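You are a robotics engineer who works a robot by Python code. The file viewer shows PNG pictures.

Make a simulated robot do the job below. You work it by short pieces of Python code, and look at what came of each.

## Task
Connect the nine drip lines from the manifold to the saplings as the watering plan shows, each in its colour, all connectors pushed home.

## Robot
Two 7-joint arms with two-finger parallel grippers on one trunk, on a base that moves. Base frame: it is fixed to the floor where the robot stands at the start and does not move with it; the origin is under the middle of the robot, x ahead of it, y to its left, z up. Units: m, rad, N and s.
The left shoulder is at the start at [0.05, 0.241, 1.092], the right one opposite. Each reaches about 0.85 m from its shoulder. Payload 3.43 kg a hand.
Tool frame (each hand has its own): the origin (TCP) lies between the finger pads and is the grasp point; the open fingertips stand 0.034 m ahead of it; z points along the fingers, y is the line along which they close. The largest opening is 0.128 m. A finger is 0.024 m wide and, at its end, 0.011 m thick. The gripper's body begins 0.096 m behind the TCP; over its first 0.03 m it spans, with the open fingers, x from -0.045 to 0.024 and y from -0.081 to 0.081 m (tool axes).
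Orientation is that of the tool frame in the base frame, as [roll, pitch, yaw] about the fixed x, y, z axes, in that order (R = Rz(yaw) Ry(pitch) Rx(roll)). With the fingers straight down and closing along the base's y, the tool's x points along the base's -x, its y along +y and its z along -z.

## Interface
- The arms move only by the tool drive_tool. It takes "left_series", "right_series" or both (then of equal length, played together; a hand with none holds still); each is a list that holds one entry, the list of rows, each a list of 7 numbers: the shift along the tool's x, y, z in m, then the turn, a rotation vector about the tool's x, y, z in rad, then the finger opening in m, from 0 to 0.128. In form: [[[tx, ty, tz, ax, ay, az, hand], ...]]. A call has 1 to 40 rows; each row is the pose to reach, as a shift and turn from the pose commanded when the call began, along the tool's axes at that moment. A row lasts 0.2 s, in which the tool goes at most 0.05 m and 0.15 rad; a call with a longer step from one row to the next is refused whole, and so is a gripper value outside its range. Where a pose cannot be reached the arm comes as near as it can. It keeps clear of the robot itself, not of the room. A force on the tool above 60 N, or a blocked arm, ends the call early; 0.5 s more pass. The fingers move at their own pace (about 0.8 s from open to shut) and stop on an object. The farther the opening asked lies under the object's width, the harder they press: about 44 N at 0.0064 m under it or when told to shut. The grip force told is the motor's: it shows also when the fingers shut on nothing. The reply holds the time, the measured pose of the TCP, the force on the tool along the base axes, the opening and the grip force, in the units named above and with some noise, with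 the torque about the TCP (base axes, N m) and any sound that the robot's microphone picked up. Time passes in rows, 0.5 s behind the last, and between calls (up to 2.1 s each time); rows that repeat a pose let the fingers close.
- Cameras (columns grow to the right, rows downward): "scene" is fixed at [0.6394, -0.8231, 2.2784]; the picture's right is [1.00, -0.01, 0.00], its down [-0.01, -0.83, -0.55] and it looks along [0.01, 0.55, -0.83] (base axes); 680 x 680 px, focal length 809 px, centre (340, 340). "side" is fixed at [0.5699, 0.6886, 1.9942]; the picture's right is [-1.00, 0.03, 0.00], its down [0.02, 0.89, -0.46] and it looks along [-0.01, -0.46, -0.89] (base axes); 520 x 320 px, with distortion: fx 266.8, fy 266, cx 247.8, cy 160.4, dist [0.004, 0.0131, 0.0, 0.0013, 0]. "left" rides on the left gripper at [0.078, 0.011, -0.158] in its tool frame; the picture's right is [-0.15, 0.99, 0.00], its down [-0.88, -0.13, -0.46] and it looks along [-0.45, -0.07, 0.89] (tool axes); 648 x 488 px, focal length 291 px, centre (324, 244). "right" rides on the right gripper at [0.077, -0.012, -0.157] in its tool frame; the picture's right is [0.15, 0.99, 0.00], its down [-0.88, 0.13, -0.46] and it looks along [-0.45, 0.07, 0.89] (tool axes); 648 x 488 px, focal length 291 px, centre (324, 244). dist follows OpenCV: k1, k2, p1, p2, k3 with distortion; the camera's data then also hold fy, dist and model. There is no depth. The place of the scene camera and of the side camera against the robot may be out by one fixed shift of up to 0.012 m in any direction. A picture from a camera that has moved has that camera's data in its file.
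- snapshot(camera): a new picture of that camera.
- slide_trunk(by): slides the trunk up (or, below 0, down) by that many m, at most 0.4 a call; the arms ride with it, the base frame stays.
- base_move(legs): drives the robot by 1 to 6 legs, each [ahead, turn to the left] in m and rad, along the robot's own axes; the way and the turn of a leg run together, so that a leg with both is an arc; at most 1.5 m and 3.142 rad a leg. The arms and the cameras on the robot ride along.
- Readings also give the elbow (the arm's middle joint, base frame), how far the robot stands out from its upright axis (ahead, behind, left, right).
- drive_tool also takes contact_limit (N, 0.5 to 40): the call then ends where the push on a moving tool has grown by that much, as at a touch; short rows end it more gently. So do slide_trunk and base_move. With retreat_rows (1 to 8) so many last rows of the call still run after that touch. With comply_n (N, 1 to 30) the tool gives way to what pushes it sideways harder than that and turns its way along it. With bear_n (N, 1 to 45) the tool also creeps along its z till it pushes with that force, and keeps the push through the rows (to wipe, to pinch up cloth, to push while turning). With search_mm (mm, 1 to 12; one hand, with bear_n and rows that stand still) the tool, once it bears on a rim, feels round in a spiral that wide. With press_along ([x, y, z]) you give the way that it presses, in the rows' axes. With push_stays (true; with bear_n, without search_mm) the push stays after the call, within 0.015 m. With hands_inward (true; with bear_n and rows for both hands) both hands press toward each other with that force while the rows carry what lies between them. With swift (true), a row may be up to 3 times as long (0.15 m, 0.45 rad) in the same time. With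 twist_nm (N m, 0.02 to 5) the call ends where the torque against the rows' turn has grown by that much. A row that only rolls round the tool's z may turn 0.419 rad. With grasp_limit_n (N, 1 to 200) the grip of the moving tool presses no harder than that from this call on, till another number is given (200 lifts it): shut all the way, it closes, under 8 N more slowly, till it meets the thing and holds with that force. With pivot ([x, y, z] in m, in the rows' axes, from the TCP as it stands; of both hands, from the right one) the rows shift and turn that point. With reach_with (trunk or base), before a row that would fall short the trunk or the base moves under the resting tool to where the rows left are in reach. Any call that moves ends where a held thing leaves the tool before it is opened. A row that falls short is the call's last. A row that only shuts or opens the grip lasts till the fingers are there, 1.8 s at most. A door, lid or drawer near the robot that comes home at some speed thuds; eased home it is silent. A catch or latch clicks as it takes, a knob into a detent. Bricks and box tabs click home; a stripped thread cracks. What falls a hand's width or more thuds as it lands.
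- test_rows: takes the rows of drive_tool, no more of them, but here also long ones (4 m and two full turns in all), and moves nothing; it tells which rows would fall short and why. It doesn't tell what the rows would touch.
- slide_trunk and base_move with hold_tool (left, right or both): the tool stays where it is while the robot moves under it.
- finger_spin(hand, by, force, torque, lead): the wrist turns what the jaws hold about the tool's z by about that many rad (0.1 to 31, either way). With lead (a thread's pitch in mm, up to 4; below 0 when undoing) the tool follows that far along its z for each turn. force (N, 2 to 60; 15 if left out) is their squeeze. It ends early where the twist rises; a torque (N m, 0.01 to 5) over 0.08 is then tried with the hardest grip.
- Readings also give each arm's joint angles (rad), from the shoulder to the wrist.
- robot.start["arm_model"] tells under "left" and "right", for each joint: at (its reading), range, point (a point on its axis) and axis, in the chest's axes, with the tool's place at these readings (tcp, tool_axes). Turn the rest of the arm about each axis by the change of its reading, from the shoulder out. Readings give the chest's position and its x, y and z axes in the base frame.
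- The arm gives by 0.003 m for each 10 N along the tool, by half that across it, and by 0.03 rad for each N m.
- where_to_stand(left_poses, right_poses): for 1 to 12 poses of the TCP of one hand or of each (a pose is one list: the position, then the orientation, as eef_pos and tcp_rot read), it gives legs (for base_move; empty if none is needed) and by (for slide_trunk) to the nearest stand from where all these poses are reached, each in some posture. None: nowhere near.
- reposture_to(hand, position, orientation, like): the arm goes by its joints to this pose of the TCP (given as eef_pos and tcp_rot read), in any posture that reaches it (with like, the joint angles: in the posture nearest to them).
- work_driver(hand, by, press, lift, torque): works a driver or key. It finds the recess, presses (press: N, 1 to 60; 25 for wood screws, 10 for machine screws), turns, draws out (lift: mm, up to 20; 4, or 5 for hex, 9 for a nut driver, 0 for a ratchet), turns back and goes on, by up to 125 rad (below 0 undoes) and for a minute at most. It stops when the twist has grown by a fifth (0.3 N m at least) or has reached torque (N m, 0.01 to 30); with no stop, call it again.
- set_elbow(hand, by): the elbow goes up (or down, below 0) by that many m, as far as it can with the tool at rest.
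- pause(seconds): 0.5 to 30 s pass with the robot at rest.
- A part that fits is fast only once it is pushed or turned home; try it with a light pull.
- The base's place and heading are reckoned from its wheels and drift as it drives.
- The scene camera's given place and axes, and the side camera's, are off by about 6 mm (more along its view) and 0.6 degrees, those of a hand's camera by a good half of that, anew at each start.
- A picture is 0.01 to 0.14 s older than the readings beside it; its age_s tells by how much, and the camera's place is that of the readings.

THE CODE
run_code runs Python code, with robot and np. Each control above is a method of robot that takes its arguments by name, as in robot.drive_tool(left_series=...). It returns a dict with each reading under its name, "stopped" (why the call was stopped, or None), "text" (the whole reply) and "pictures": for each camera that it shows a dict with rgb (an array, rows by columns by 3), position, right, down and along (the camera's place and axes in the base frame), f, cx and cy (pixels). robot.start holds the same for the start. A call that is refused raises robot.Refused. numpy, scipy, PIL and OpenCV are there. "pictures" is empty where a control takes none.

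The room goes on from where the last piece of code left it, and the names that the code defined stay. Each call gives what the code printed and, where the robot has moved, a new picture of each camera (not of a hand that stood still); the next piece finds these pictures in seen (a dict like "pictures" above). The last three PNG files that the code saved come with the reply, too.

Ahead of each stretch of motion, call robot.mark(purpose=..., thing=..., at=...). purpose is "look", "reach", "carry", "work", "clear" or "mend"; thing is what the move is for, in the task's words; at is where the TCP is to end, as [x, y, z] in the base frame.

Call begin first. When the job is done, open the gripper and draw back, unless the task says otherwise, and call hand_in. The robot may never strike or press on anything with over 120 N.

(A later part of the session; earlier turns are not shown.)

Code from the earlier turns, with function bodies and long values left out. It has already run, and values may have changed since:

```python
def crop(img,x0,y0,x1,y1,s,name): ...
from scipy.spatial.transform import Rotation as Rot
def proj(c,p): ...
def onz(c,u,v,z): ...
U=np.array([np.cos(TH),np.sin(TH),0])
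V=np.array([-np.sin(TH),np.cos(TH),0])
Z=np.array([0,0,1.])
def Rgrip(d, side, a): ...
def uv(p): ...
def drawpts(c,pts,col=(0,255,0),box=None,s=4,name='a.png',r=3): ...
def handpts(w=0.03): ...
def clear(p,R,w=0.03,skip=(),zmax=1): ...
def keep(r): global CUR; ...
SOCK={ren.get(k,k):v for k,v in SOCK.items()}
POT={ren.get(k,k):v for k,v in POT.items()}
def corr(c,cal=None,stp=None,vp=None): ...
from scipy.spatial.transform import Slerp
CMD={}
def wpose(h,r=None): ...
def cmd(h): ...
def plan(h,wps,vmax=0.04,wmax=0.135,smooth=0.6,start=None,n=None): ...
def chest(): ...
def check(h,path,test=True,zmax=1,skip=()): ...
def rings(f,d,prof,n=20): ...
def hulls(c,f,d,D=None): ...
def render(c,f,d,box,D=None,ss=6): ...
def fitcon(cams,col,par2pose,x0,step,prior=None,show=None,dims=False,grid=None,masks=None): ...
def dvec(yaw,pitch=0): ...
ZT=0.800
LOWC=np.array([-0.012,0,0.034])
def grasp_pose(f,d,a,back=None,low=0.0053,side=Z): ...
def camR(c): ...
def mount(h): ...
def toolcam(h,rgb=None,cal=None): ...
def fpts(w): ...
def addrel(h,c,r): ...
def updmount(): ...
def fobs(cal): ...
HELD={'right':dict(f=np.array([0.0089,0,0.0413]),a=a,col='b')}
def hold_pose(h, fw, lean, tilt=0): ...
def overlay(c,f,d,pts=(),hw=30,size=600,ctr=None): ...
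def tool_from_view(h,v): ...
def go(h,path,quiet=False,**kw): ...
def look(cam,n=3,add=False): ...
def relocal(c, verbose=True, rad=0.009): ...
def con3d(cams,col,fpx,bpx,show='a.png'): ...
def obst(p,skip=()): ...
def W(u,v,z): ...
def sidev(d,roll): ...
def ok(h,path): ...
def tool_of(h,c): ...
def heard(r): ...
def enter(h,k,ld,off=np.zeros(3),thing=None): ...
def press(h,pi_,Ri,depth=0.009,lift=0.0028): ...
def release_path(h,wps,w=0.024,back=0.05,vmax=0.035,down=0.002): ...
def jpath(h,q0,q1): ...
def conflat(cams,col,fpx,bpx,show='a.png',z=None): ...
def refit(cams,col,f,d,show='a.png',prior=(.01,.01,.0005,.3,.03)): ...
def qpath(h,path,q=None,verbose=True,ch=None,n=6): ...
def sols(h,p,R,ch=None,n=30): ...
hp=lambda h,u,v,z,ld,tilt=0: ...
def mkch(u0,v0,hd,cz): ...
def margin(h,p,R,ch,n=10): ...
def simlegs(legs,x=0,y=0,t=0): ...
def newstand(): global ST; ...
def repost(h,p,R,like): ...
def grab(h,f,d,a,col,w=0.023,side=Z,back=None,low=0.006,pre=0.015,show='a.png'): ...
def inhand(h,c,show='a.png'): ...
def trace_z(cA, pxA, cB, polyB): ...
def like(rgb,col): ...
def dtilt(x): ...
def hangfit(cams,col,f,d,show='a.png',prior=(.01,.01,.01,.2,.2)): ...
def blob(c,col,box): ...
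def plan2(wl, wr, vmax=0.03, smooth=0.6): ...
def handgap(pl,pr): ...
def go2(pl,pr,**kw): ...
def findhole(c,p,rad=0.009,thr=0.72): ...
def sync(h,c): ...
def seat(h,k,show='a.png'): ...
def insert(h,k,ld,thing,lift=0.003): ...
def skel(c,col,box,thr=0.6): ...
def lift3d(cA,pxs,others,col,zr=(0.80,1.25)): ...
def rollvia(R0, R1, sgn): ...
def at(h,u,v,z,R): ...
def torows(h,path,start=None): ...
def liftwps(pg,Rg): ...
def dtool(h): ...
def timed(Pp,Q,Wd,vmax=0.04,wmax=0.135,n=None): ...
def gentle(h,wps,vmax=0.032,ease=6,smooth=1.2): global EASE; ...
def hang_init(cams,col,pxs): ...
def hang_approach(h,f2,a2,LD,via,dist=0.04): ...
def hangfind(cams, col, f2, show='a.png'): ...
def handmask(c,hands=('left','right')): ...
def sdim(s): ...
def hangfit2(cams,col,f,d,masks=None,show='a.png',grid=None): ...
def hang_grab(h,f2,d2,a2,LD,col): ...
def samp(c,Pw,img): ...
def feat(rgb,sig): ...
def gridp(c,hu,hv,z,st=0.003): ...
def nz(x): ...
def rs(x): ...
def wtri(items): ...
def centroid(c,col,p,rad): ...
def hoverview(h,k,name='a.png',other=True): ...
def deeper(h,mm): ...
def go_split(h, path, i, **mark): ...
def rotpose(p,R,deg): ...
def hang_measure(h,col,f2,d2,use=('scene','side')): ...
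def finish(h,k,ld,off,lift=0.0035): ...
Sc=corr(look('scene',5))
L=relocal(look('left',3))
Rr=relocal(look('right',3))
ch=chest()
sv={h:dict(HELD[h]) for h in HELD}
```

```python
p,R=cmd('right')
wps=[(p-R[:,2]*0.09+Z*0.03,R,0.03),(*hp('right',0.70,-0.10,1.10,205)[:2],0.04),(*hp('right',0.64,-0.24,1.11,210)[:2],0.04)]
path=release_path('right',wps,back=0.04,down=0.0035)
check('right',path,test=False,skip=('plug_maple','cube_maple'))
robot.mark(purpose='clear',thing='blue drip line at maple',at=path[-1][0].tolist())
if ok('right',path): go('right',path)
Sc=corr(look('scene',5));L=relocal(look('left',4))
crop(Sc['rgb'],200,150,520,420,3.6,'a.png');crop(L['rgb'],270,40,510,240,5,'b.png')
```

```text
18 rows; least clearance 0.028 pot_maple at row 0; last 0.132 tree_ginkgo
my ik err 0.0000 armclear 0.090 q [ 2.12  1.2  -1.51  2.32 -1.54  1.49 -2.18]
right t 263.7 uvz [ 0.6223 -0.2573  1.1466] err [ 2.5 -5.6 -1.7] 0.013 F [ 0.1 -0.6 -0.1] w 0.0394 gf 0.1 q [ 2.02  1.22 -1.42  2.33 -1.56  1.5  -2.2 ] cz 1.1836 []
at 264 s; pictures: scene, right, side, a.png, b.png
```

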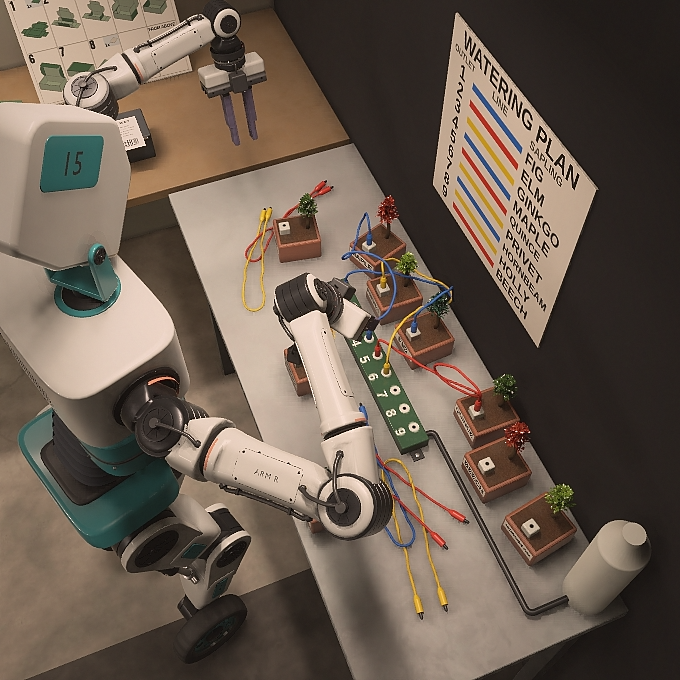

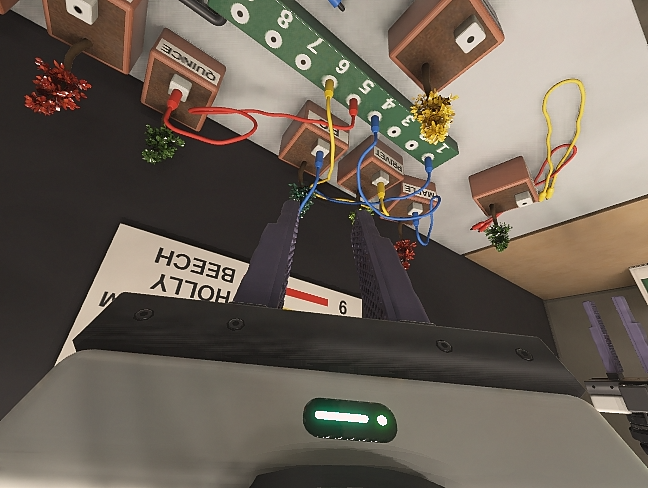

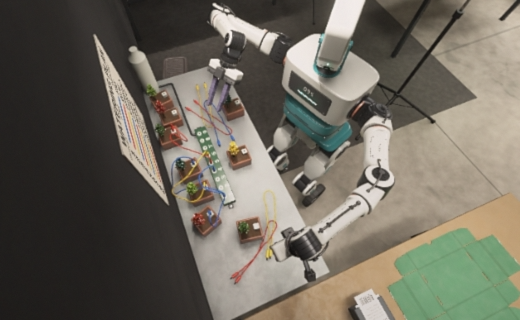

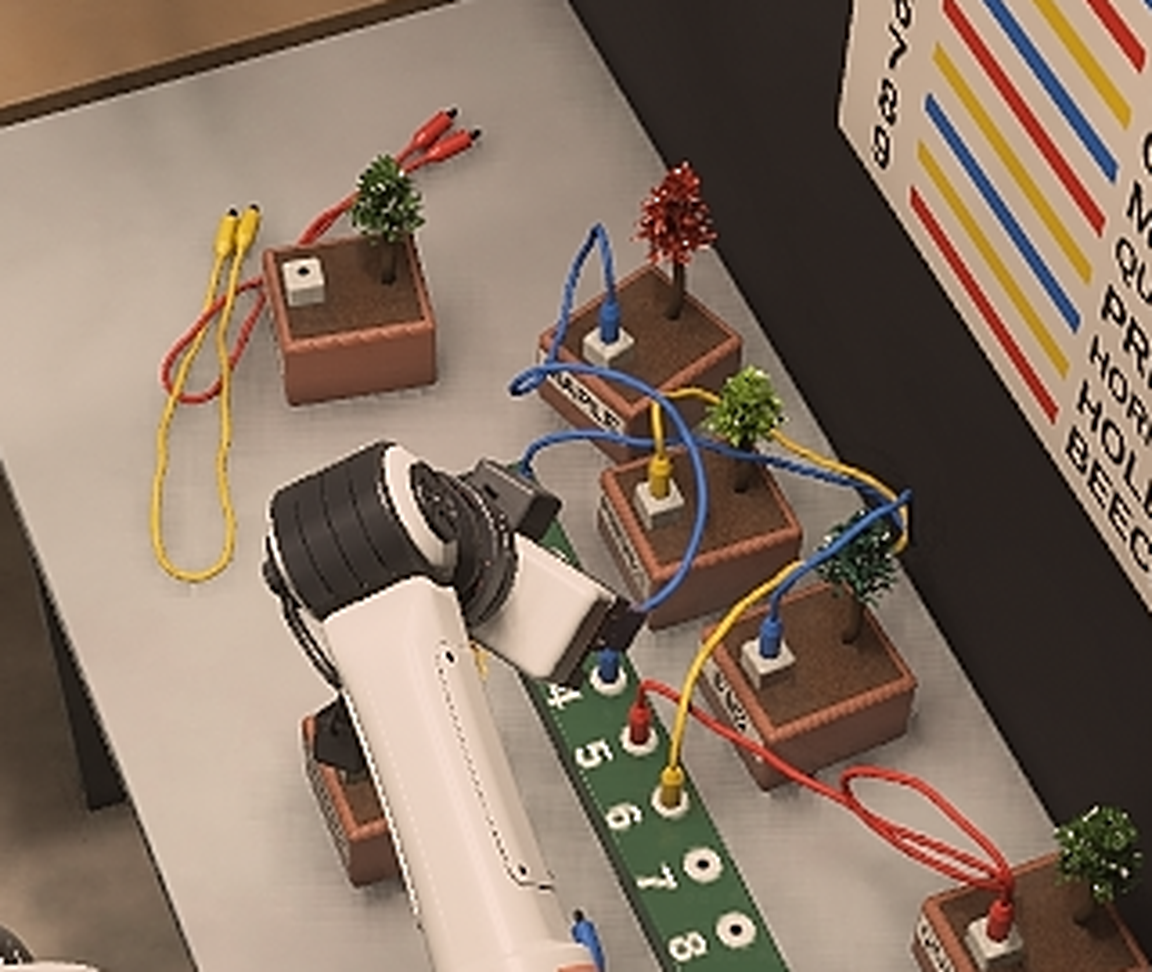

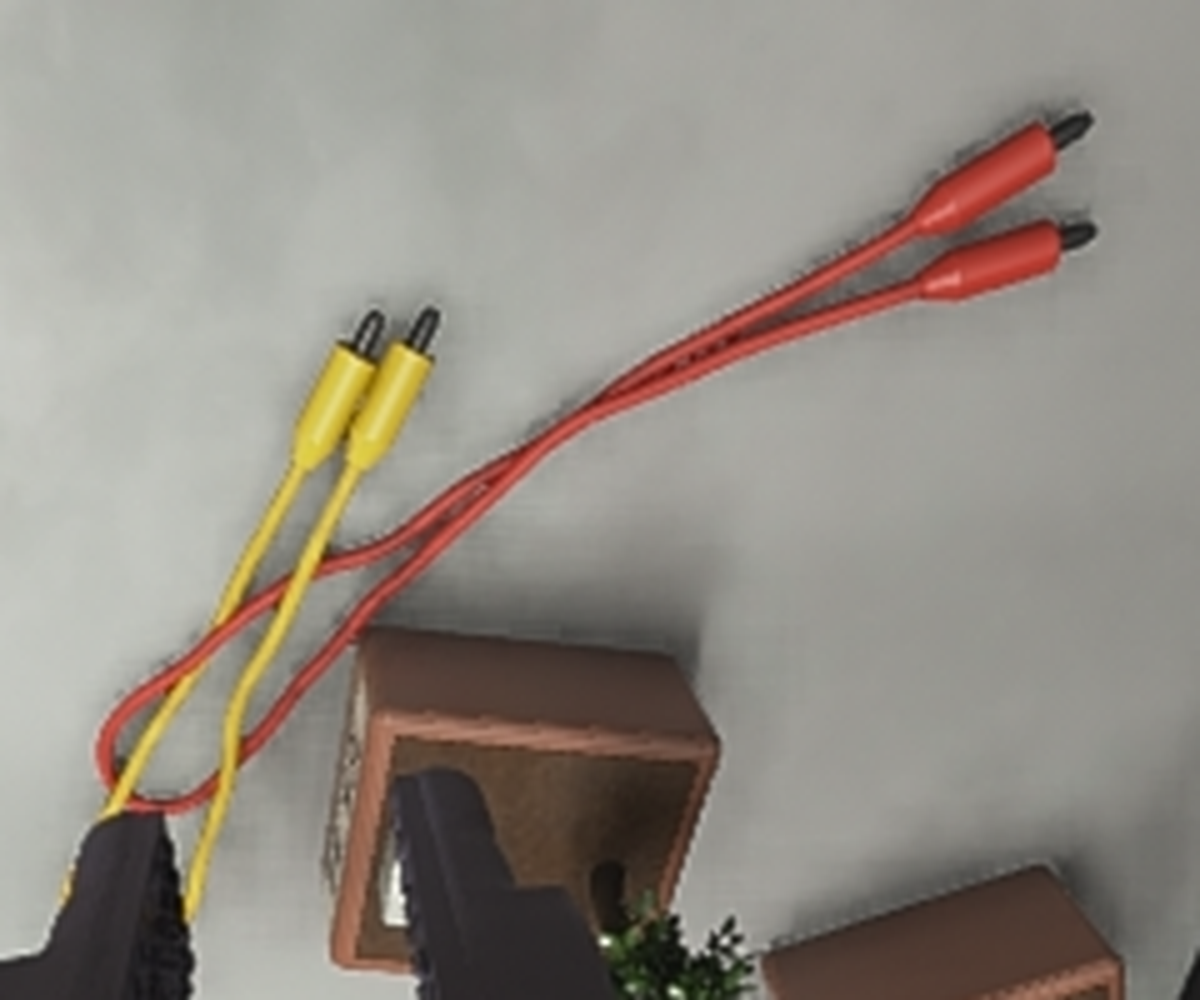

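```python
px=lambda x,y:(270+x/5-0.4,40+y/5-0.4)
z=ZT+0.0065
Y2f,Y2b=onz(L,*px(412,354),z),onz(L,*px(355,470),z)
Y1f,Y1b=onz(L,*px(357,354),z),onz(L,*px(303,467),z)
for f,b in((Y2f,Y2b),(Y1f,Y1b)):
    d=f-b;print(uv(f),uv(b),np.linalg.norm(d).round(4),np.degrees(np.arctan2(d@V,d@U)).round(1))
print(proj(Sc,Y2f),proj(Sc,Y1f))
fY=Y2f;dY=(Y2f-Y2b)/np.linalg.norm(Y2f-Y2b)
sv=np.cross(Z,dY);print('lateral c-c',(Y1f-Y2f)@sv,(Y1b-Y2b)@sv,'along',(Y1f-Y2f)@dY)
for pa,pb in(((297,480),(348,484)),((268,540),(318,545)),((237,600),(290,600))):
    a_,b_=onz(L,*px(*pa),z-0.001),onz(L,*px(*pb),z-0.001);print('back',(fY-b_)@dY,'gap',(a_-b_)@sv)
ch=chest()
for a_ in(45,50,55,60):
    for ro in(0,-10,10):
        s=''
        for bk in(None,0.040):
            p,R=grasp_pose(fY,dY,np.radians(a_),back=bk,side=sidev(dY,ro));s+=' | %.3f %s'%clear(p,R,0.023,skip=('table',))
        print(a_,ro,s,margin('left',p,R,ch))
print(CUR['left_joint angles'],cmd('left')[1].round(2))
```

```text
[0.6435 0.3396 0.8065] [0.6276 0.3103 0.8065] 0.0332 61.5
[0.629  0.3405 0.8065] [0.6133 0.3122 0.8065] 0.0324 61.1
[269.2689 209.2015] [263.4901 210.5539]
lateral c-c 0.013246872087154924 0.013490577622530898 along -0.006080835391597136
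back 0.03777170174814971 gap 0.013468376093814526
back 0.056866785684026165 gap 0.013685698279959073
back 0.07508829829854081 gap 0.014195873527146585
45 0  | -0.002 tree_elm | -0.000 pot_elm 0.60-
45 -10  | 0.011 pot_elm | 0.007 pot_elm 0.64-
45 10  | -0.018 tree_elm | -0.008 tree_elm 0.53-
50 0  | -0.003 cube_elm | 0.001 pot_elm 0.55-
50 -10  | 0.005 cube_elm | 0.007 pot_elm 0.61-
50 10  | -0.011 tree_elm | -0.005 pot_elm 0.49-
55 0  | -0.001 pot_elm | -0.001 pot_elm 0.50-
55 -10  | 0.001 cube_elm | 0.005 pot_elm 0.53-
55 10  | -0.008 pot_elm | -0.005 pot_elm 0.46-
60 0  | -0.003 pot_elm | -0.003 pot_elm 0.45-
60 -10  | 0.004 cube_elm | 0.004 pot_elm 0.48-
60 10  | -0.017 pot_elm | -0.007 pot_elm 0.41-
[1.871, 0.578, -1.787, 0.712, 1.979, -1.754, -1.66] [[-0.43  0.9   0.09]
 [ 0.88  0.44 -0.19]
 [-0.21 -0.   -0.98]]
at 264 s; pictures: none, as the robot has not moved
```

```python
def fingerpose(f,d,a,yaw,roll,back,ycorner,zc,w):
    # pose that puts the left finger's lowest outer corner at (back behind f, ycorner to the left, zc over the table)
    dd=Rot.from_rotvec(Z*np.radians(yaw)).apply(d);R=Rgrip(dd,sidev(dd,roll),a);sv=np.cross(Z,d)
    sy=np.sign(R[:,1]@sv);ct=LOWC+np.array([0,sy*(w/2+0.011),0])
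    q=f-d*back+sv*ycorner;q=np.r_[q[:2],ZT+zc]
    return q-R@ct,R,w
print(LOWC)
aY=np.radians(55)
for yaw in(0,-5,-8,-12):
    for roll in(-10,-15):
        p,R,w=fingerpose(fY,dY,aY,yaw,roll,0.040,0.010,0.0028,0.020);print('land',yaw,roll,'%.3f %s'%clear(p,R,w,skip=('table',)),margin('left',p,R,ch))
    dd=Rot.from_rotvec(Z*np.radians(yaw)).apply(dY);p,R=grasp_pose(fY,dd,aY,low=0.006);print('grasp',yaw,'%.3f %s'%clear(p,R,0.02,skip=('table',)),margin('left',p,R,ch))
pl_,Rl_,_=fingerpose(fY,dY,aY,-5,-13,0.040,0.010,0.0028,0.020)
hov=(pl_+Z*0.04,Rl_,0.020)
Rm=Slerp([0,1],Rot.from_matrix([cmd('left')[1],Rl_]))(0.8).as_matrix()
path=plan('left',[(pl_+Z*0.13+np.cross(Z,dY)*0.02,Rm,0.022),hov],vmax=0.035)
check('left',path);qpath('left',path);
```

```text
[-0.012  0.     0.034]
land 0 -10 -0.000 pot_elm 0.54-
land 0 -15 0.001 pot_elm 0.56-
grasp 0 -0.000 pot_elm 0.54-
land -5 -10 -0.000 pot_elm 0.59-
land -5 -15 0.003 pot_elm 0.63-
grasp -5 0.004 cube_elm 0.57-
land -8 -10 0.002 pot_elm 0.61-
land -8 -15 0.005 pot_elm 0.65-
grasp -8 0.007 pot_elm 0.60-
land -12 -10 0.006 pot_elm 0.67-
land -12 -15 0.008 pot_elm 0.71-
grasp -12 0.007 pot_elm 0.66-
12 rows; least clearance 0.017 pot_elm at row 11; last 0.017 pot_elm
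my ik err 0.0000 armclear 0.149 q [ 1.38  0.7  -1.91  1.81  0.32 -1.44 -0.9 ]
every row is in reach
[[ 0.    1.87  0.65 -1.76  0.87  1.92 -1.7  -1.6   0.    0.23]
 [ 2.    1.87  0.76 -1.77  1.26  1.71 -1.53 -1.45  0.    0.25]
 [ 4.    1.85  0.82 -1.79  1.56  1.44 -1.43 -1.3   0.    0.24]
 [ 6.    1.78  0.83 -1.84  1.78  1.11 -1.39 -1.14  0.    0.22]
 [ 8.    1.64  0.79 -1.9   1.9   0.72 -1.42 -0.98  0.    0.19]
 [11.    1.38  0.7  -1.91  1.81  0.32 -1.44 -0.9   0.    0.15]] maxerr 0.0 minclear 0.149
at 264 s; pictures: scene, side
```

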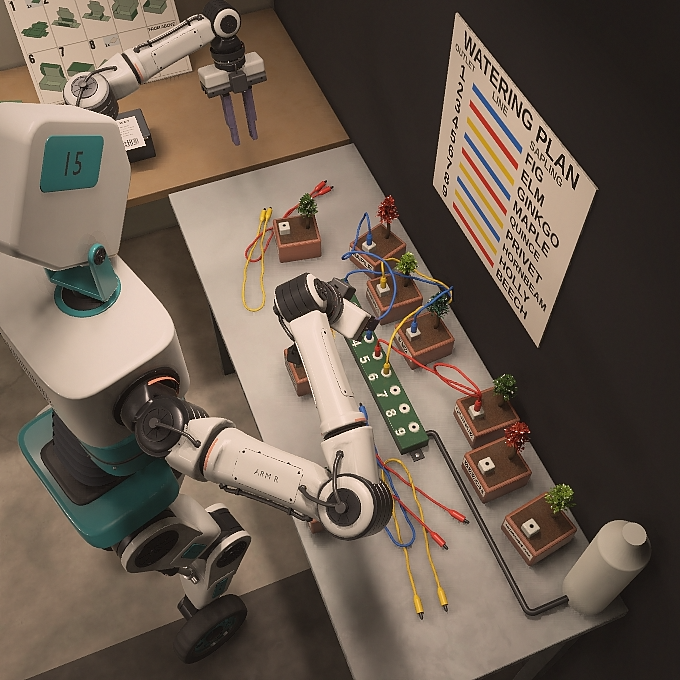

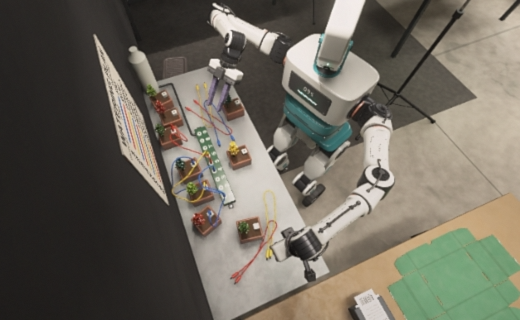

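```python
def worst(p,R,w,skip=('table',)):
    H=handpts(w);Wp=p+H[:,:3]@R.T;D={k:(v-H[:,3]) for k,v in obst(Wp,skip).items()};k=min(D,key=lambda k:D[k].min());i=D[k].argmin();return '%.3f %s %s'%(D[k][i],k,H[i,:3].round(3))
for a_ in(44,48,52):
  for yaw in(-6,-10,-14):
    s='a %d yaw %d'%(a_,yaw)
    for roll in(-14,-20):
        p,R,w=fingerpose(fY,dY,np.radians(a_),yaw,roll,0.038,0.010,0.0028,0.020);s+=' | '+worst(p,R,w)
    dd=Rot.from_rotvec(Z*np.radians(yaw)).apply(dY);p,R=grasp_pose(fY,dd,np.radians(a_),low=0.006);s+=' || '+worst(p,R,0.02)
    print(s)
def potcorners(k):
    return POT[k]
```

```text
a 44 yaw -6 | 0.007 pot_elm [-0.009  0.022 -0.03 ] | 0.012 pot_elm [-0.009  0.021 -0.014] || 0.006 cube_elm [-0.02   0.057 -0.103]
a 44 yaw -10 | 0.008 pot_elm [-0.009  0.021 -0.014] | 0.013 pot_elm [-0.009  0.021 -0.014] || 0.007 cube_elm [-0.02   0.076 -0.103]
a 44 yaw -14 | 0.010 pot_elm [-0.009  0.021 -0.014] | 0.015 pot_elm [-0.009  0.021 -0.014] || 0.009 cube_elm [-0.02   0.076 -0.103]
a 48 yaw -6 | 0.006 pot_elm [-0.009  0.021 -0.014] | 0.010 pot_elm [-0.009  0.021 -0.014] || 0.002 cube_elm [-0.02   0.057 -0.103]
a 48 yaw -10 | 0.007 pot_elm [-0.009  0.021 -0.014] | 0.012 pot_elm [-0.009  0.021 -0.014] || 0.005 cube_elm [-0.02   0.076 -0.103]
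a 48 yaw -14 | 0.009 pot_elm [-0.009  0.021 -0.014] | 0.014 pot_elm [-0.009  0.021 -0.014] || 0.009 cube_elm [-0.02   0.076 -0.103]
a 52 yaw -6 | 0.004 pot_elm [-0.009  0.021 -0.014] | 0.009 pot_elm [-0.009  0.021 -0.014] || 0.003 cube_elm [-0.02   0.057 -0.103]
a 52 yaw -10 | 0.006 pot_elm [-0.009  0.021 -0.014] | 0.011 pot_elm [-0.009  0.021 -0.014] || 0.007 cube_elm [-0.02   0.076 -0.103]
a 52 yaw -14 | 0.009 pot_elm [-0.009  0.021 -0.014] | 0.013 pot_elm [-0.009  0.02   0.001] || 0.012 cube_elm [-0.02   0.076 -0.103]
at 264 s; pictures: none, as the robot has not moved
```

```python
aY=np.radians(53)
pl_,Rl_,_=fingerpose(fY,dY,aY,-12,-17,0.038,0.010,0.0028,0.020)
hov=(pl_+Z*0.03,Rl_,0.020)
Rm=Slerp([0,1],Rot.from_matrix([cmd('left')[1],Rl_]))(0.85).as_matrix()
path=plan('left',[(pl_+Z*0.12+np.cross(Z,dY)*0.025,Rm,0.022),hov],vmax=0.032)
check('left',path,test=False)
THING='yellow drip line for outlet 3 and ginkgo'
robot.mark(purpose='reach',thing=THING,at=pl_.tolist())
if ok('left',path): go('left',path)
L0=L;L=relocal(look('left',4));crop(L['rgb'],230,100,430,300,5,'a.png')
print(proj(L,fY),proj(L,Y1f))
```

```text
13 rows; least clearance 0.014 pot_elm at row 12; last 0.014 pot_elm
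my ik err 0.0000 armclear 0.153 q [ 1.28  0.84 -1.8   1.87  0.21 -1.25 -0.98]
left t 267.0 uvz [0.6137 0.29   0.8672] err [ 1.5  1.5 -0.5] 0.005 F [-1.  -0.1 -0.7] w 0.0196 gf 0.0 q [ 1.56  0.75 -2.18  1.86  0.3  -1.18 -0.76] cz 1.1835 []
relocal left 1 [-0.6 -0.7 -0.5 -0.5  0.8 -0.5] res 0.04
[299.7652 208.9595] [286.2954 217.522 ]
at 267 s; pictures: scene, left, side, a.png
```

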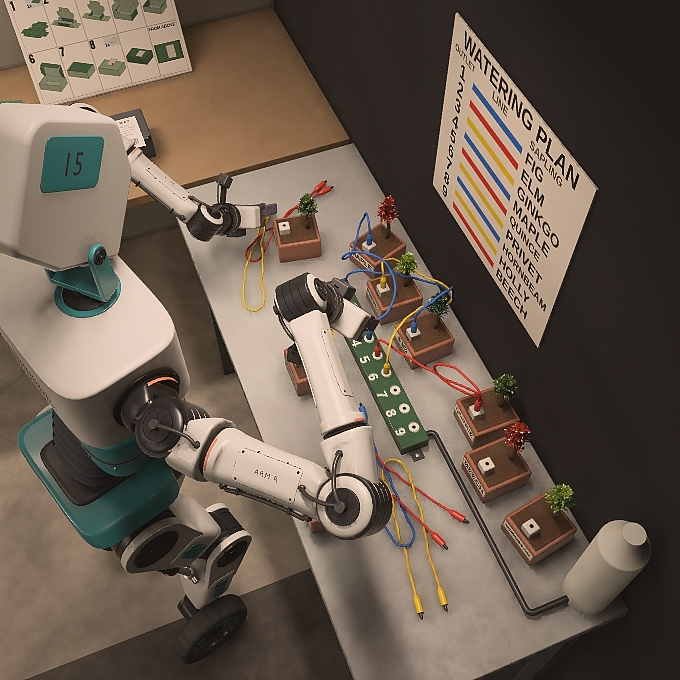

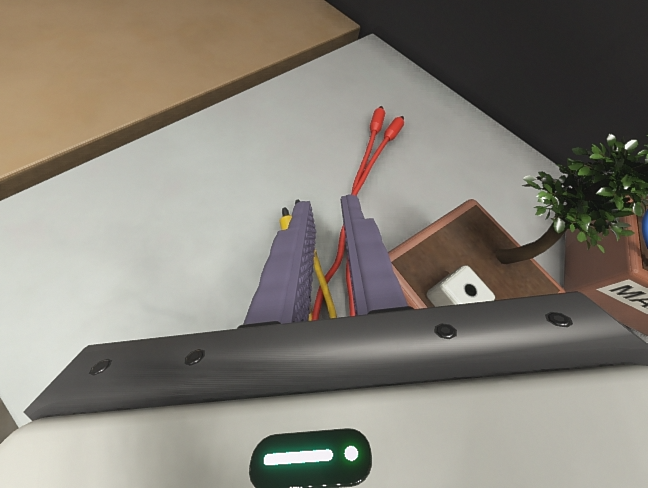

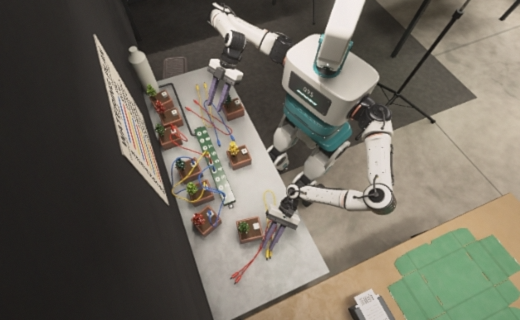

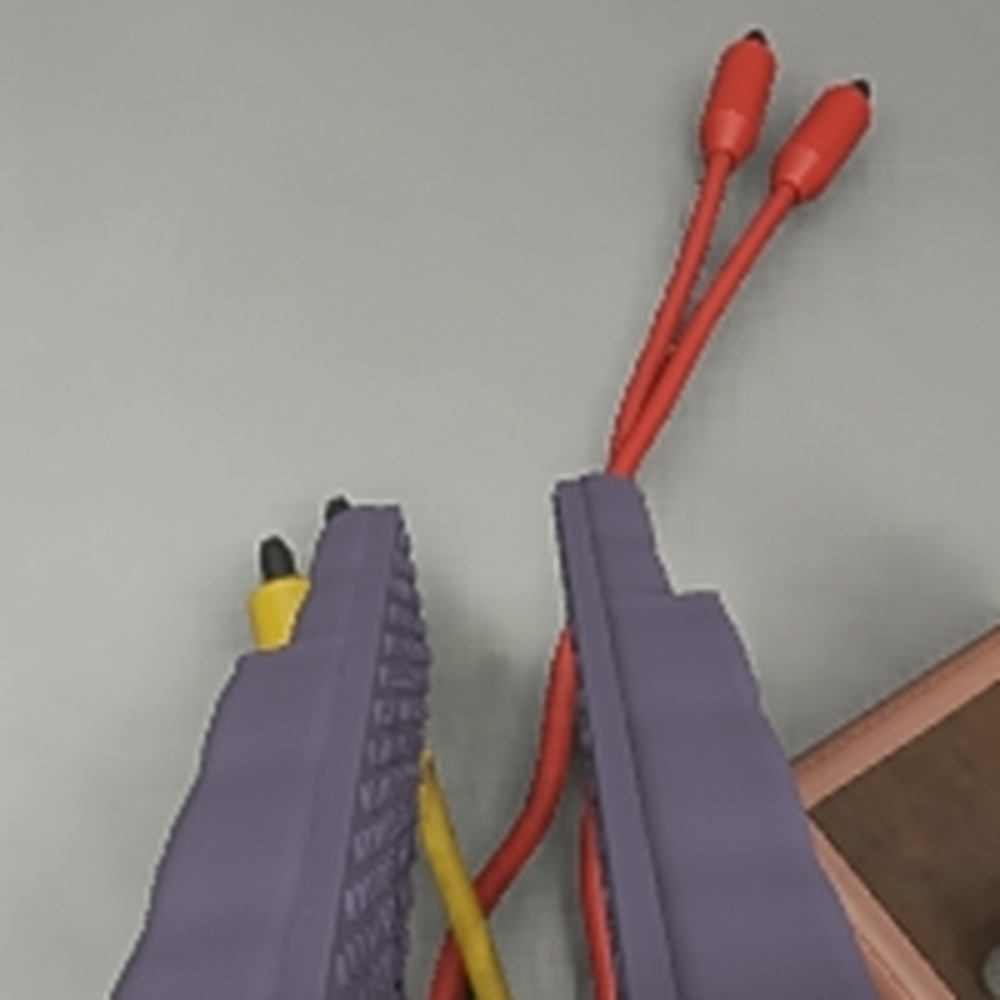

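```python
p,R=tool_of('left',L);w=0.0196
pts=[p+R@np.array([x,sy*(w/2+t),0.034]) for x in(-.012,.012) for sy in(-1,1) for t in(0,0.011)]
sv=np.cross(Z,dY)
hose2=[onz(L0,*px(*q),ZT+zz) for q,zz in(((348,484),.0055),((318,545),.006),((290,600),.007),((262,660),.006),((238,720),.006))]
o=drawpts(L,pts+[fY+dY*0.011,Y1f,Y1f+dY*0.011]+hose2,box=(260,170,380,320),s=7,name='a.png')
print(uv(p-cmd('left')[0])*1000, uv(wpose('left')[0]-cmd('left')[0])*1000)
```

```text
[-0.2341  2.1082 -0.9935] [ 1.5186  1.5303 -0.4723]
at 267 s; pictures: a.png
```

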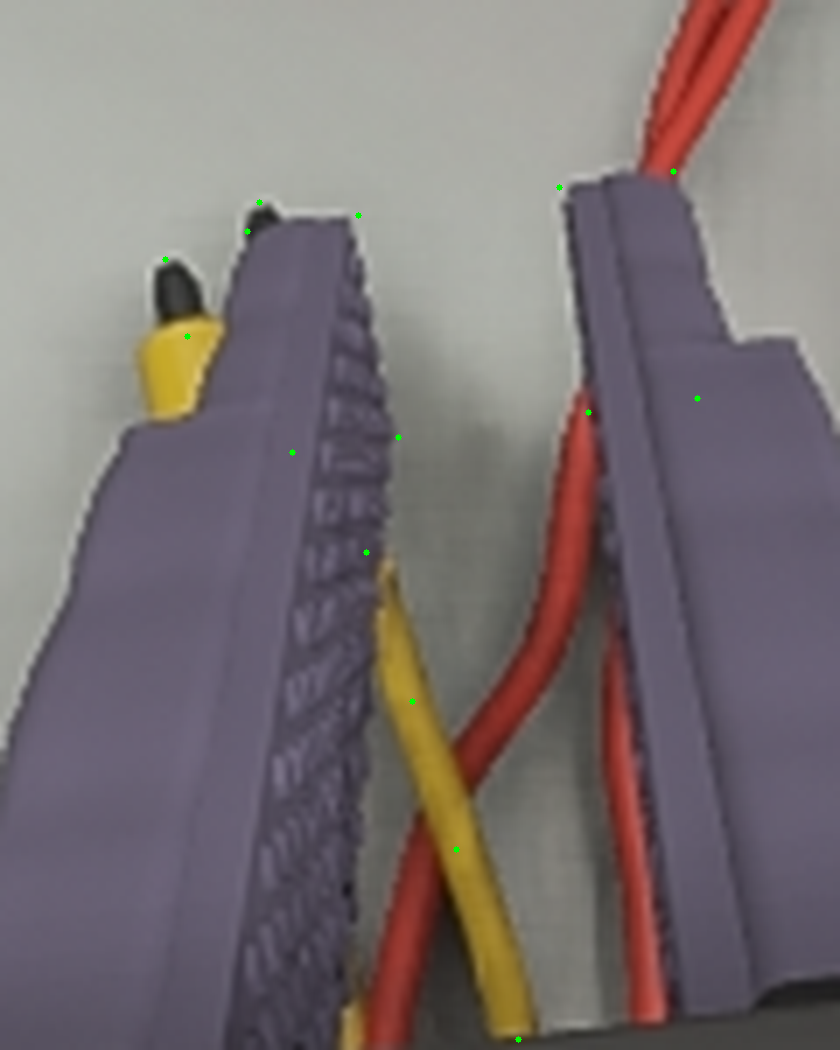

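```python
sync('left',L);p,R=tool_of('left',L);CMD['left']=(p,R)
w1=fingerpose(fY,dY,aY,-12,-17,0.038,0.0112,0.012,0.020)
w2=fingerpose(fY,dY,aY,-12,-17,0.038,0.0112,0.0022,0.020)
w3=fingerpose(fY,dY,aY,-12,-10,0.037,0.025,0.0022,0.020)
dY2=Rot.from_rotvec(Z*np.radians(-12)).apply(dY);bk=0.024*np.cos(aY)+0.003
fY2=fY-dY*(bk-0.002)+dY2*(bk-0.002)
pg,Rg=grasp_pose(fY2,dY2,aY,low=0.0048)
w4=(pg+sv*0.002-dY*0.008,Slerp([0,1],Rot.from_matrix([w3[1],Rg]))(0.8).as_matrix(),0.020);w5=(pg,Rg,0.020)
path=[w1,w2]+plan('left',[w3,w4,w5],vmax=0.012,smooth=0.1,start=w2[:2])
check('left',path,test=False,skip=('table',));print([round(clear(*x)[0],4) for x in path])
robot.mark(purpose='reach',thing=THING+': part the two connectors and straddle the top one',at=pg.tolist())
if ok('left',path): go('left',path,contact_limit=8)
L=relocal(look('left',4));crop(L['rgb'],250,120,400,300,6,'a.png')
```

```text
7 rows; least clearance 0.010 cube_elm at row 6; last 0.010 cube_elm
my ik err 0.0000 armclear 0.111 q [ 1.26  0.7  -1.82  1.65  0.31 -1.33 -1.22]
[np.float64(0.0111), np.float64(0.004), np.float64(0.0039), np.float64(0.0034), np.float64(0.0025), np.float64(0.0026), np.float64(0.0029)]
left t 269.9 uvz [0.6234 0.3077 0.8352] err [ 1.5 -1.6  3.5] 0.008 F [-0.5 -1.   2.8] w 0.0194 gf 0.0 q [ 1.48  0.61 -2.14  1.65  0.43 -1.27 -1.02] cz 1.1872 []
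at 270 s; pictures: scene, left, side, a.png
```

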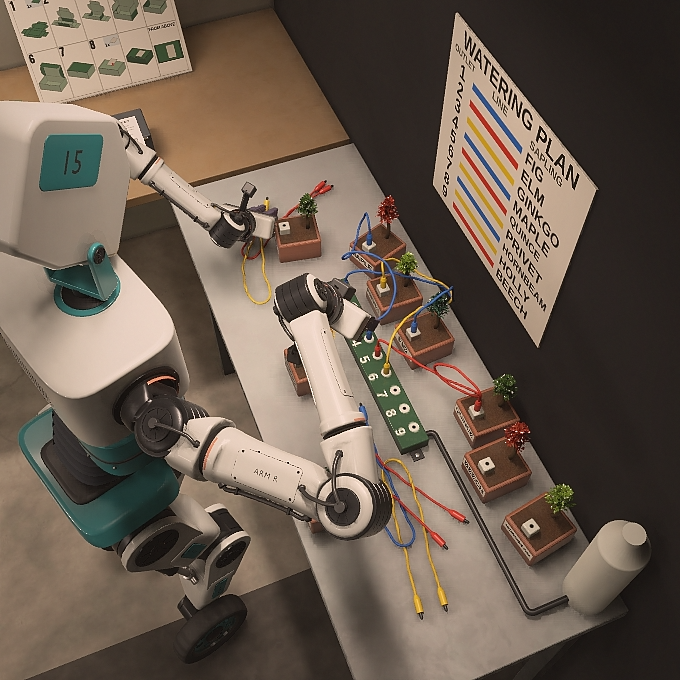

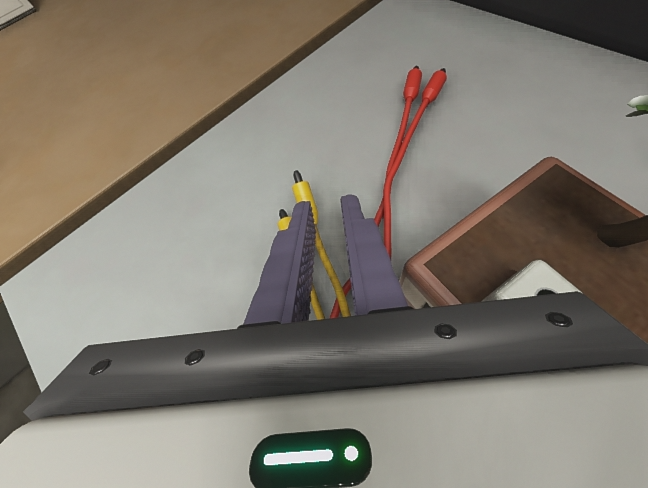

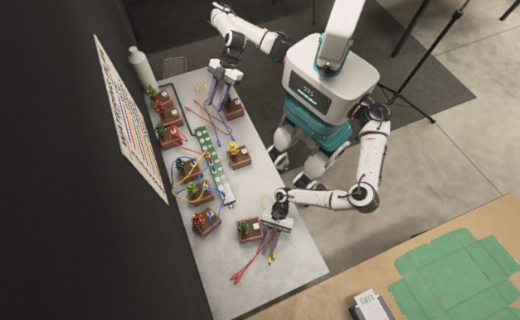

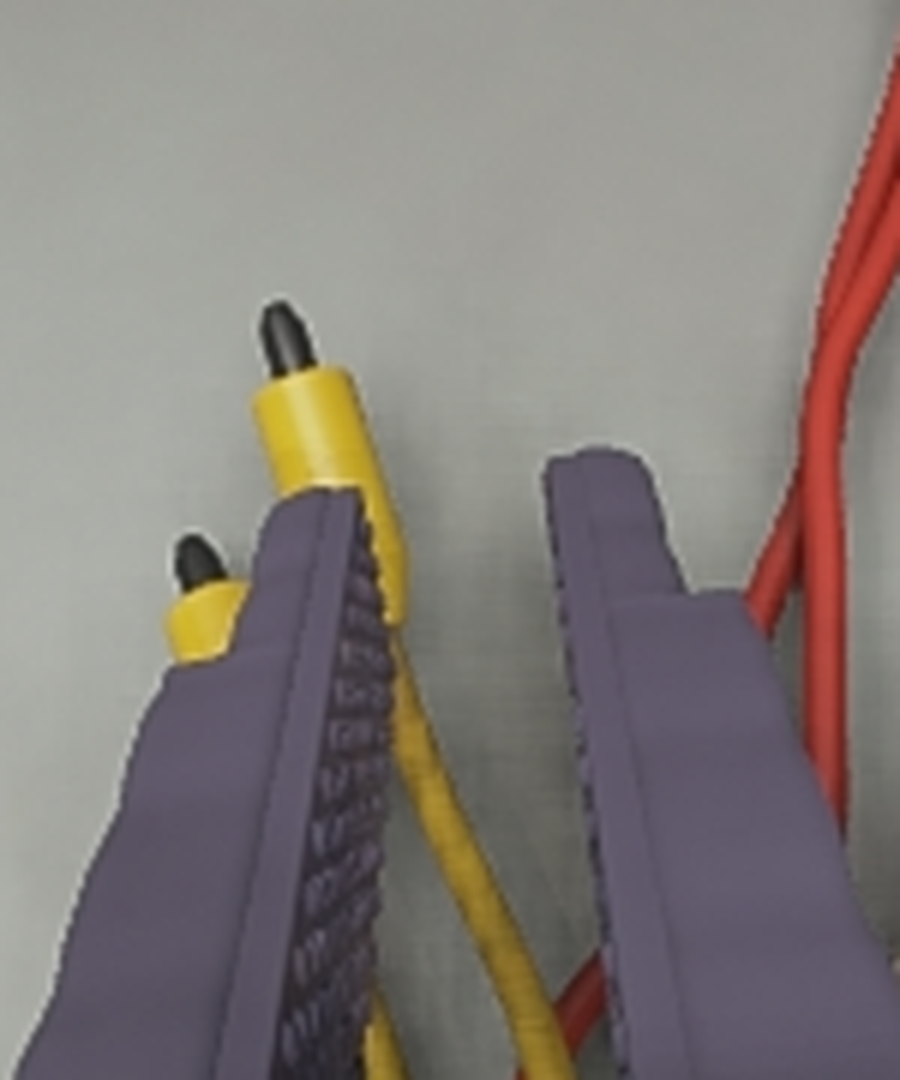

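```python
q=lambda x,y:(250+x/6-0.42,120+y/6-0.42)
f2_,d2_=conflat([L],'y',q(303,385),q(385,620),show='b.png')
p,R=tool_of('left',L)
t1=onz(L,*q(190,537),ZT+0.0065);f1=onz(L,*q(212,602),ZT+0.0065)
for n,x in(('YA2 front',f2_),('YA1 tip',t1),('YA1 front',f1)): print(n,uv(x),(x-fY)@dY,(x-fY)@sv)
for sy in(-1,1):
    for t in(0,0.011):
        x=p+R@np.array([-.012,sy*(0.0097+t),0.034]);print('corner',sy,t,((x-fY)@dY).round(4),((x-fY)@sv).round(4),(x[2]-ZT).round(4))
for pp in((400,650),(450,850),(540,1040),(385,1040)):
    x=onz(L,*q(*pp),ZT+0.005);print(pp,((x-fY)@dY).round(4),((x-fY)@sv).round(4))
Sc=corr(look('scene',5));Sd=corr(look('side',5));crop(Sc['rgb'],230,175,300,245,10,'a.png');crop(Sd['rgb'],245,220,295,270,12,'c.png')
print(robot.pause.__doc__ if 0 else '')
```

```text
f [0.6472 0.3682 0.8059] yaw,pitch [67.5 -1.6] err 0.254
YA2 front [0.6472 0.3682 0.8059] 0.02690402035927529 0.010373489946678185
YA1 tip [0.6232 0.3622 0.8065] 0.010179280698432769 0.028597021940393194
YA1 front [0.6188 0.353  0.8065] 7.345471426437382e-06 0.028124938882699426
corner -1 0 -0.0167 0.0089 0.0044
corner -1 0.011 -0.0144 0.0196 0.0044
corner 1 0 -0.0207 -0.0101 0.0043
corner 1 0.011 -0.023 -0.0209 0.0043
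(400, 650) -0.0138 0.0081
(450, 850) -0.0405 0.0099
(540, 1040) -0.0647 0.0071
(385, 1040) -0.0593 0.023
at 270 s; pictures: b.png, a.png, c.png
```

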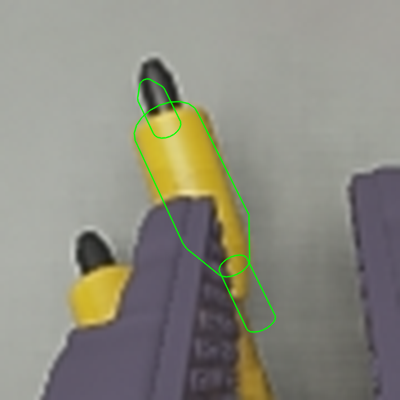

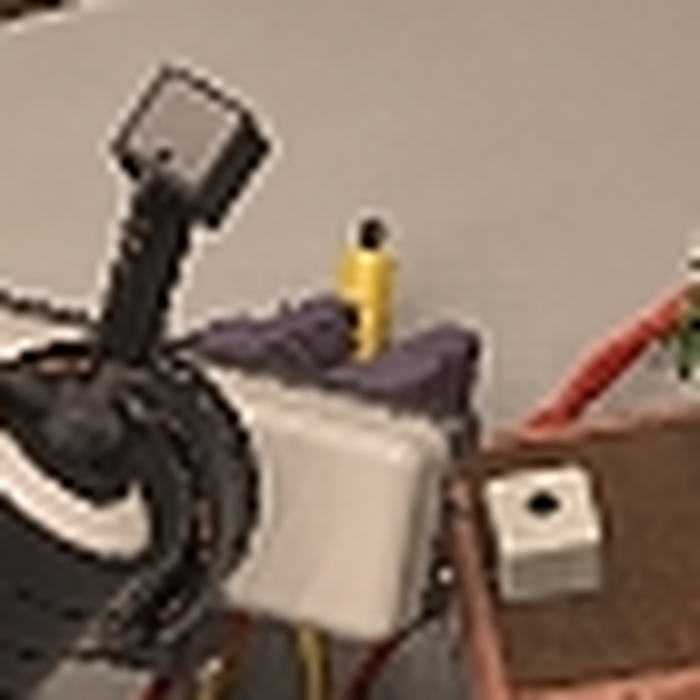

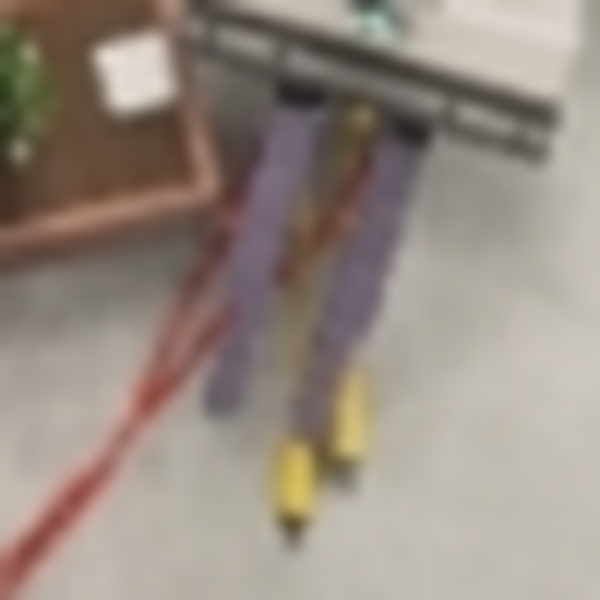

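```python
sq=lambda x,y:(230+x/10-0.45,175+y/10-0.45);dq=lambda x,y:(245+x/12-0.46,220+y/12-0.46)
tp,e=wtri([(L,q(277,306),.0003),(Sc,sq(372,226),.001),(Sd,dq(290,540),.002)]);print(uv(tp),e,(tp-fY)@dY,(tp-fY)@sv)
fr,e=wtri([(L,q(303,392),.0003),(Sc,sq(368,258),.001),(Sd,dq(293,508),.002)]);print(uv(fr),e,(fr-fY)@dY,(fr-fY)@sv)
d_=(tp-fr)/np.linalg.norm(tp-fr)
f2_,d2_=con3d([L,Sc],'y',[q(303,392),sq(368,258)],[q(385,620),sq(368,360)],show='b.png') if 0 else refit([L,Sc],'y',fr,dvec(np.radians(62),np.radians(20)),show='b.png',prior=(.003,.003,.003,.3,.3))
print((f2_-fY)@dY,(f2_-fY)@sv)
```

```text
[0.6483 0.368  0.822 ] [array([0.1, 0.3]), array([ 0.2, -0.9]), array([0.2, 0.1])] 0.027291733003842876 0.009323887289601525
[0.6431 0.3587 0.8186] [array([ 0., -0.]), array([-0.1,  0.1]), array([0. , 0.1])] 0.016655404931333186 0.009531328499344162
f [0.6426 0.3592 0.8173] yaw,pitch [98.4 80.6] err 0.248
0.016825429664715858 0.010190619196422635
at 270 s; pictures: b.png
```

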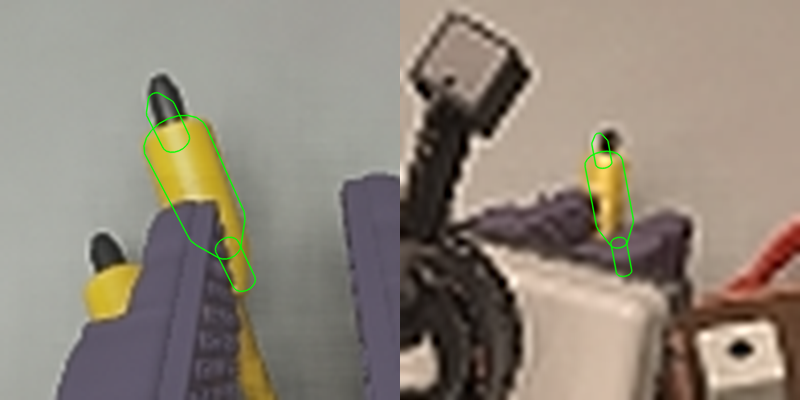

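```python
p,R=tool_of('left',L);F=np.array(CUR['left_contact_force']);print(uv(cmd('left')[0]-p)*1000)
w1=fingerpose(fY,dY,aY,-9,-10,-(-0.0144),0.0196,0.0062,0.020)
w2=fingerpose(fY,dY,aY,-6,-18,0.0144,0.021,0.0052,0.020)
w3=fingerpose(fY,dY,aY,-4,-18,0.012,0.029,0.0045,0.020)
w4=fingerpose(fY,dY,aY,-4,-14,0.009,0.036,0.004,0.020)
path=[w1,w2,w3,w4]
check('left',path,test=False,skip=('table',))
robot.mark(purpose='reach',thing=THING+': push the neighbouring connector aside',at=w4[0].tolist())
if ok('left',path): go('left',path,contact_limit=8)
L=relocal(look('left',4));crop(L['rgb'],250,120,400,300,6,'a.png')
Sd=corr(look('side',5));crop(Sd['rgb'],245,220,295,270,12,'c.png')
```

```text
[-0.2528  1.797  -2.5707]
4 rows; least clearance 0.015 cube_elm at row 0; last 0.019 cube_elm
my ik err 0.0000 armclear 0.125 q [ 1.26  0.78 -1.85  1.71  0.25 -1.29 -0.92]
Traceback (most recent call last):
  File "code116", line 10, in <module>
    if ok('left',path): go('left',path,contact_limit=8)
                        ~~^^^^^^^^^^^^^^^^^^^^^^^^^^^^^
  File "code27", line 5, in go
    r=keep(robot.drive_tool(**{h+'_series':[rows]},**kw))
           ~~~~~~~~~~~~~~~~^^^^^^^^^^^^^^^^^^^^^^^^^^^^^
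Refused: row 1 steps farther than a row can; nothing moved
at 270 s; pictures: scene, side
```

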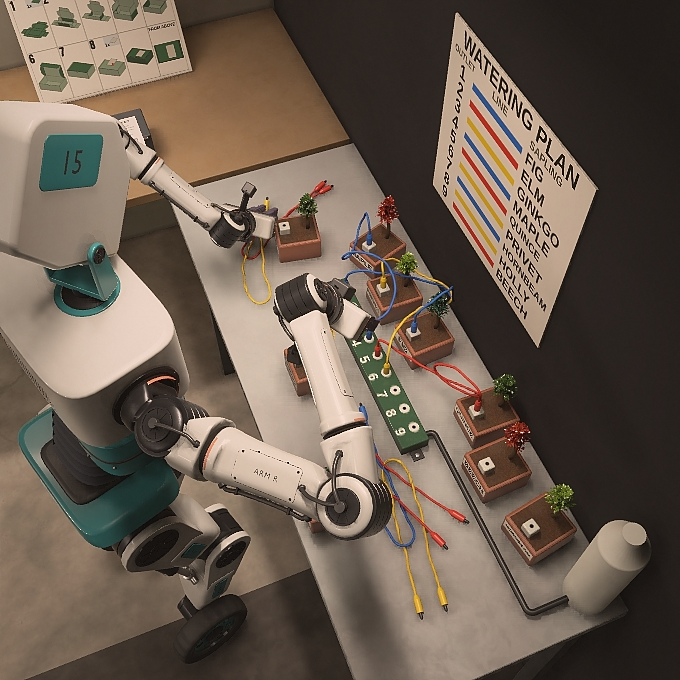

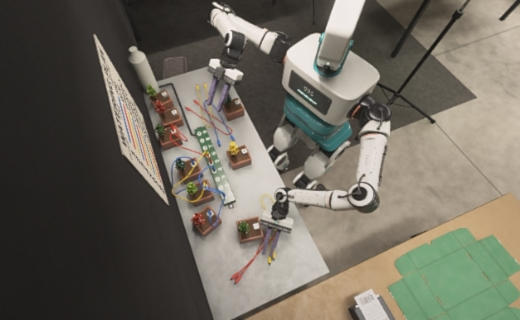

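```python
path=[fingerpose(fY,dY,aY,yw,ro,bk_,yc,zc,0.020) for yw,ro,bk_,yc,zc in[(-11,-5,.0144,.0196,.0062),(-9,-10,.0144,.0198,.0062),(-7,-15,.0144,.0205,.0056),(-5,-18,.014,.023,.005),(-4,-18,.012,.029,.0045),(-4,-15,.009,.036,.004)]]
if ok('left',path): go('left',path,contact_limit=8)
L=relocal(look('left',4));crop(L['rgb'],250,120,400,300,6,'a.png')
Sd=corr(look('side',5));crop(Sd['rgb'],245,220,295,270,12,'c.png')
```

```text
left t 272.2 uvz [0.6107 0.3251 0.8391] err [ 3.3 -0.2  0.6] 0.005 F [0.8 0.2 1.3] w 0.0194 gf 0.1 q [ 1.42  0.73 -2.07  1.71  0.31 -1.24 -0.78] cz 1.1872 []
at 272 s; pictures: scene, left, side, a.png, c.png
```

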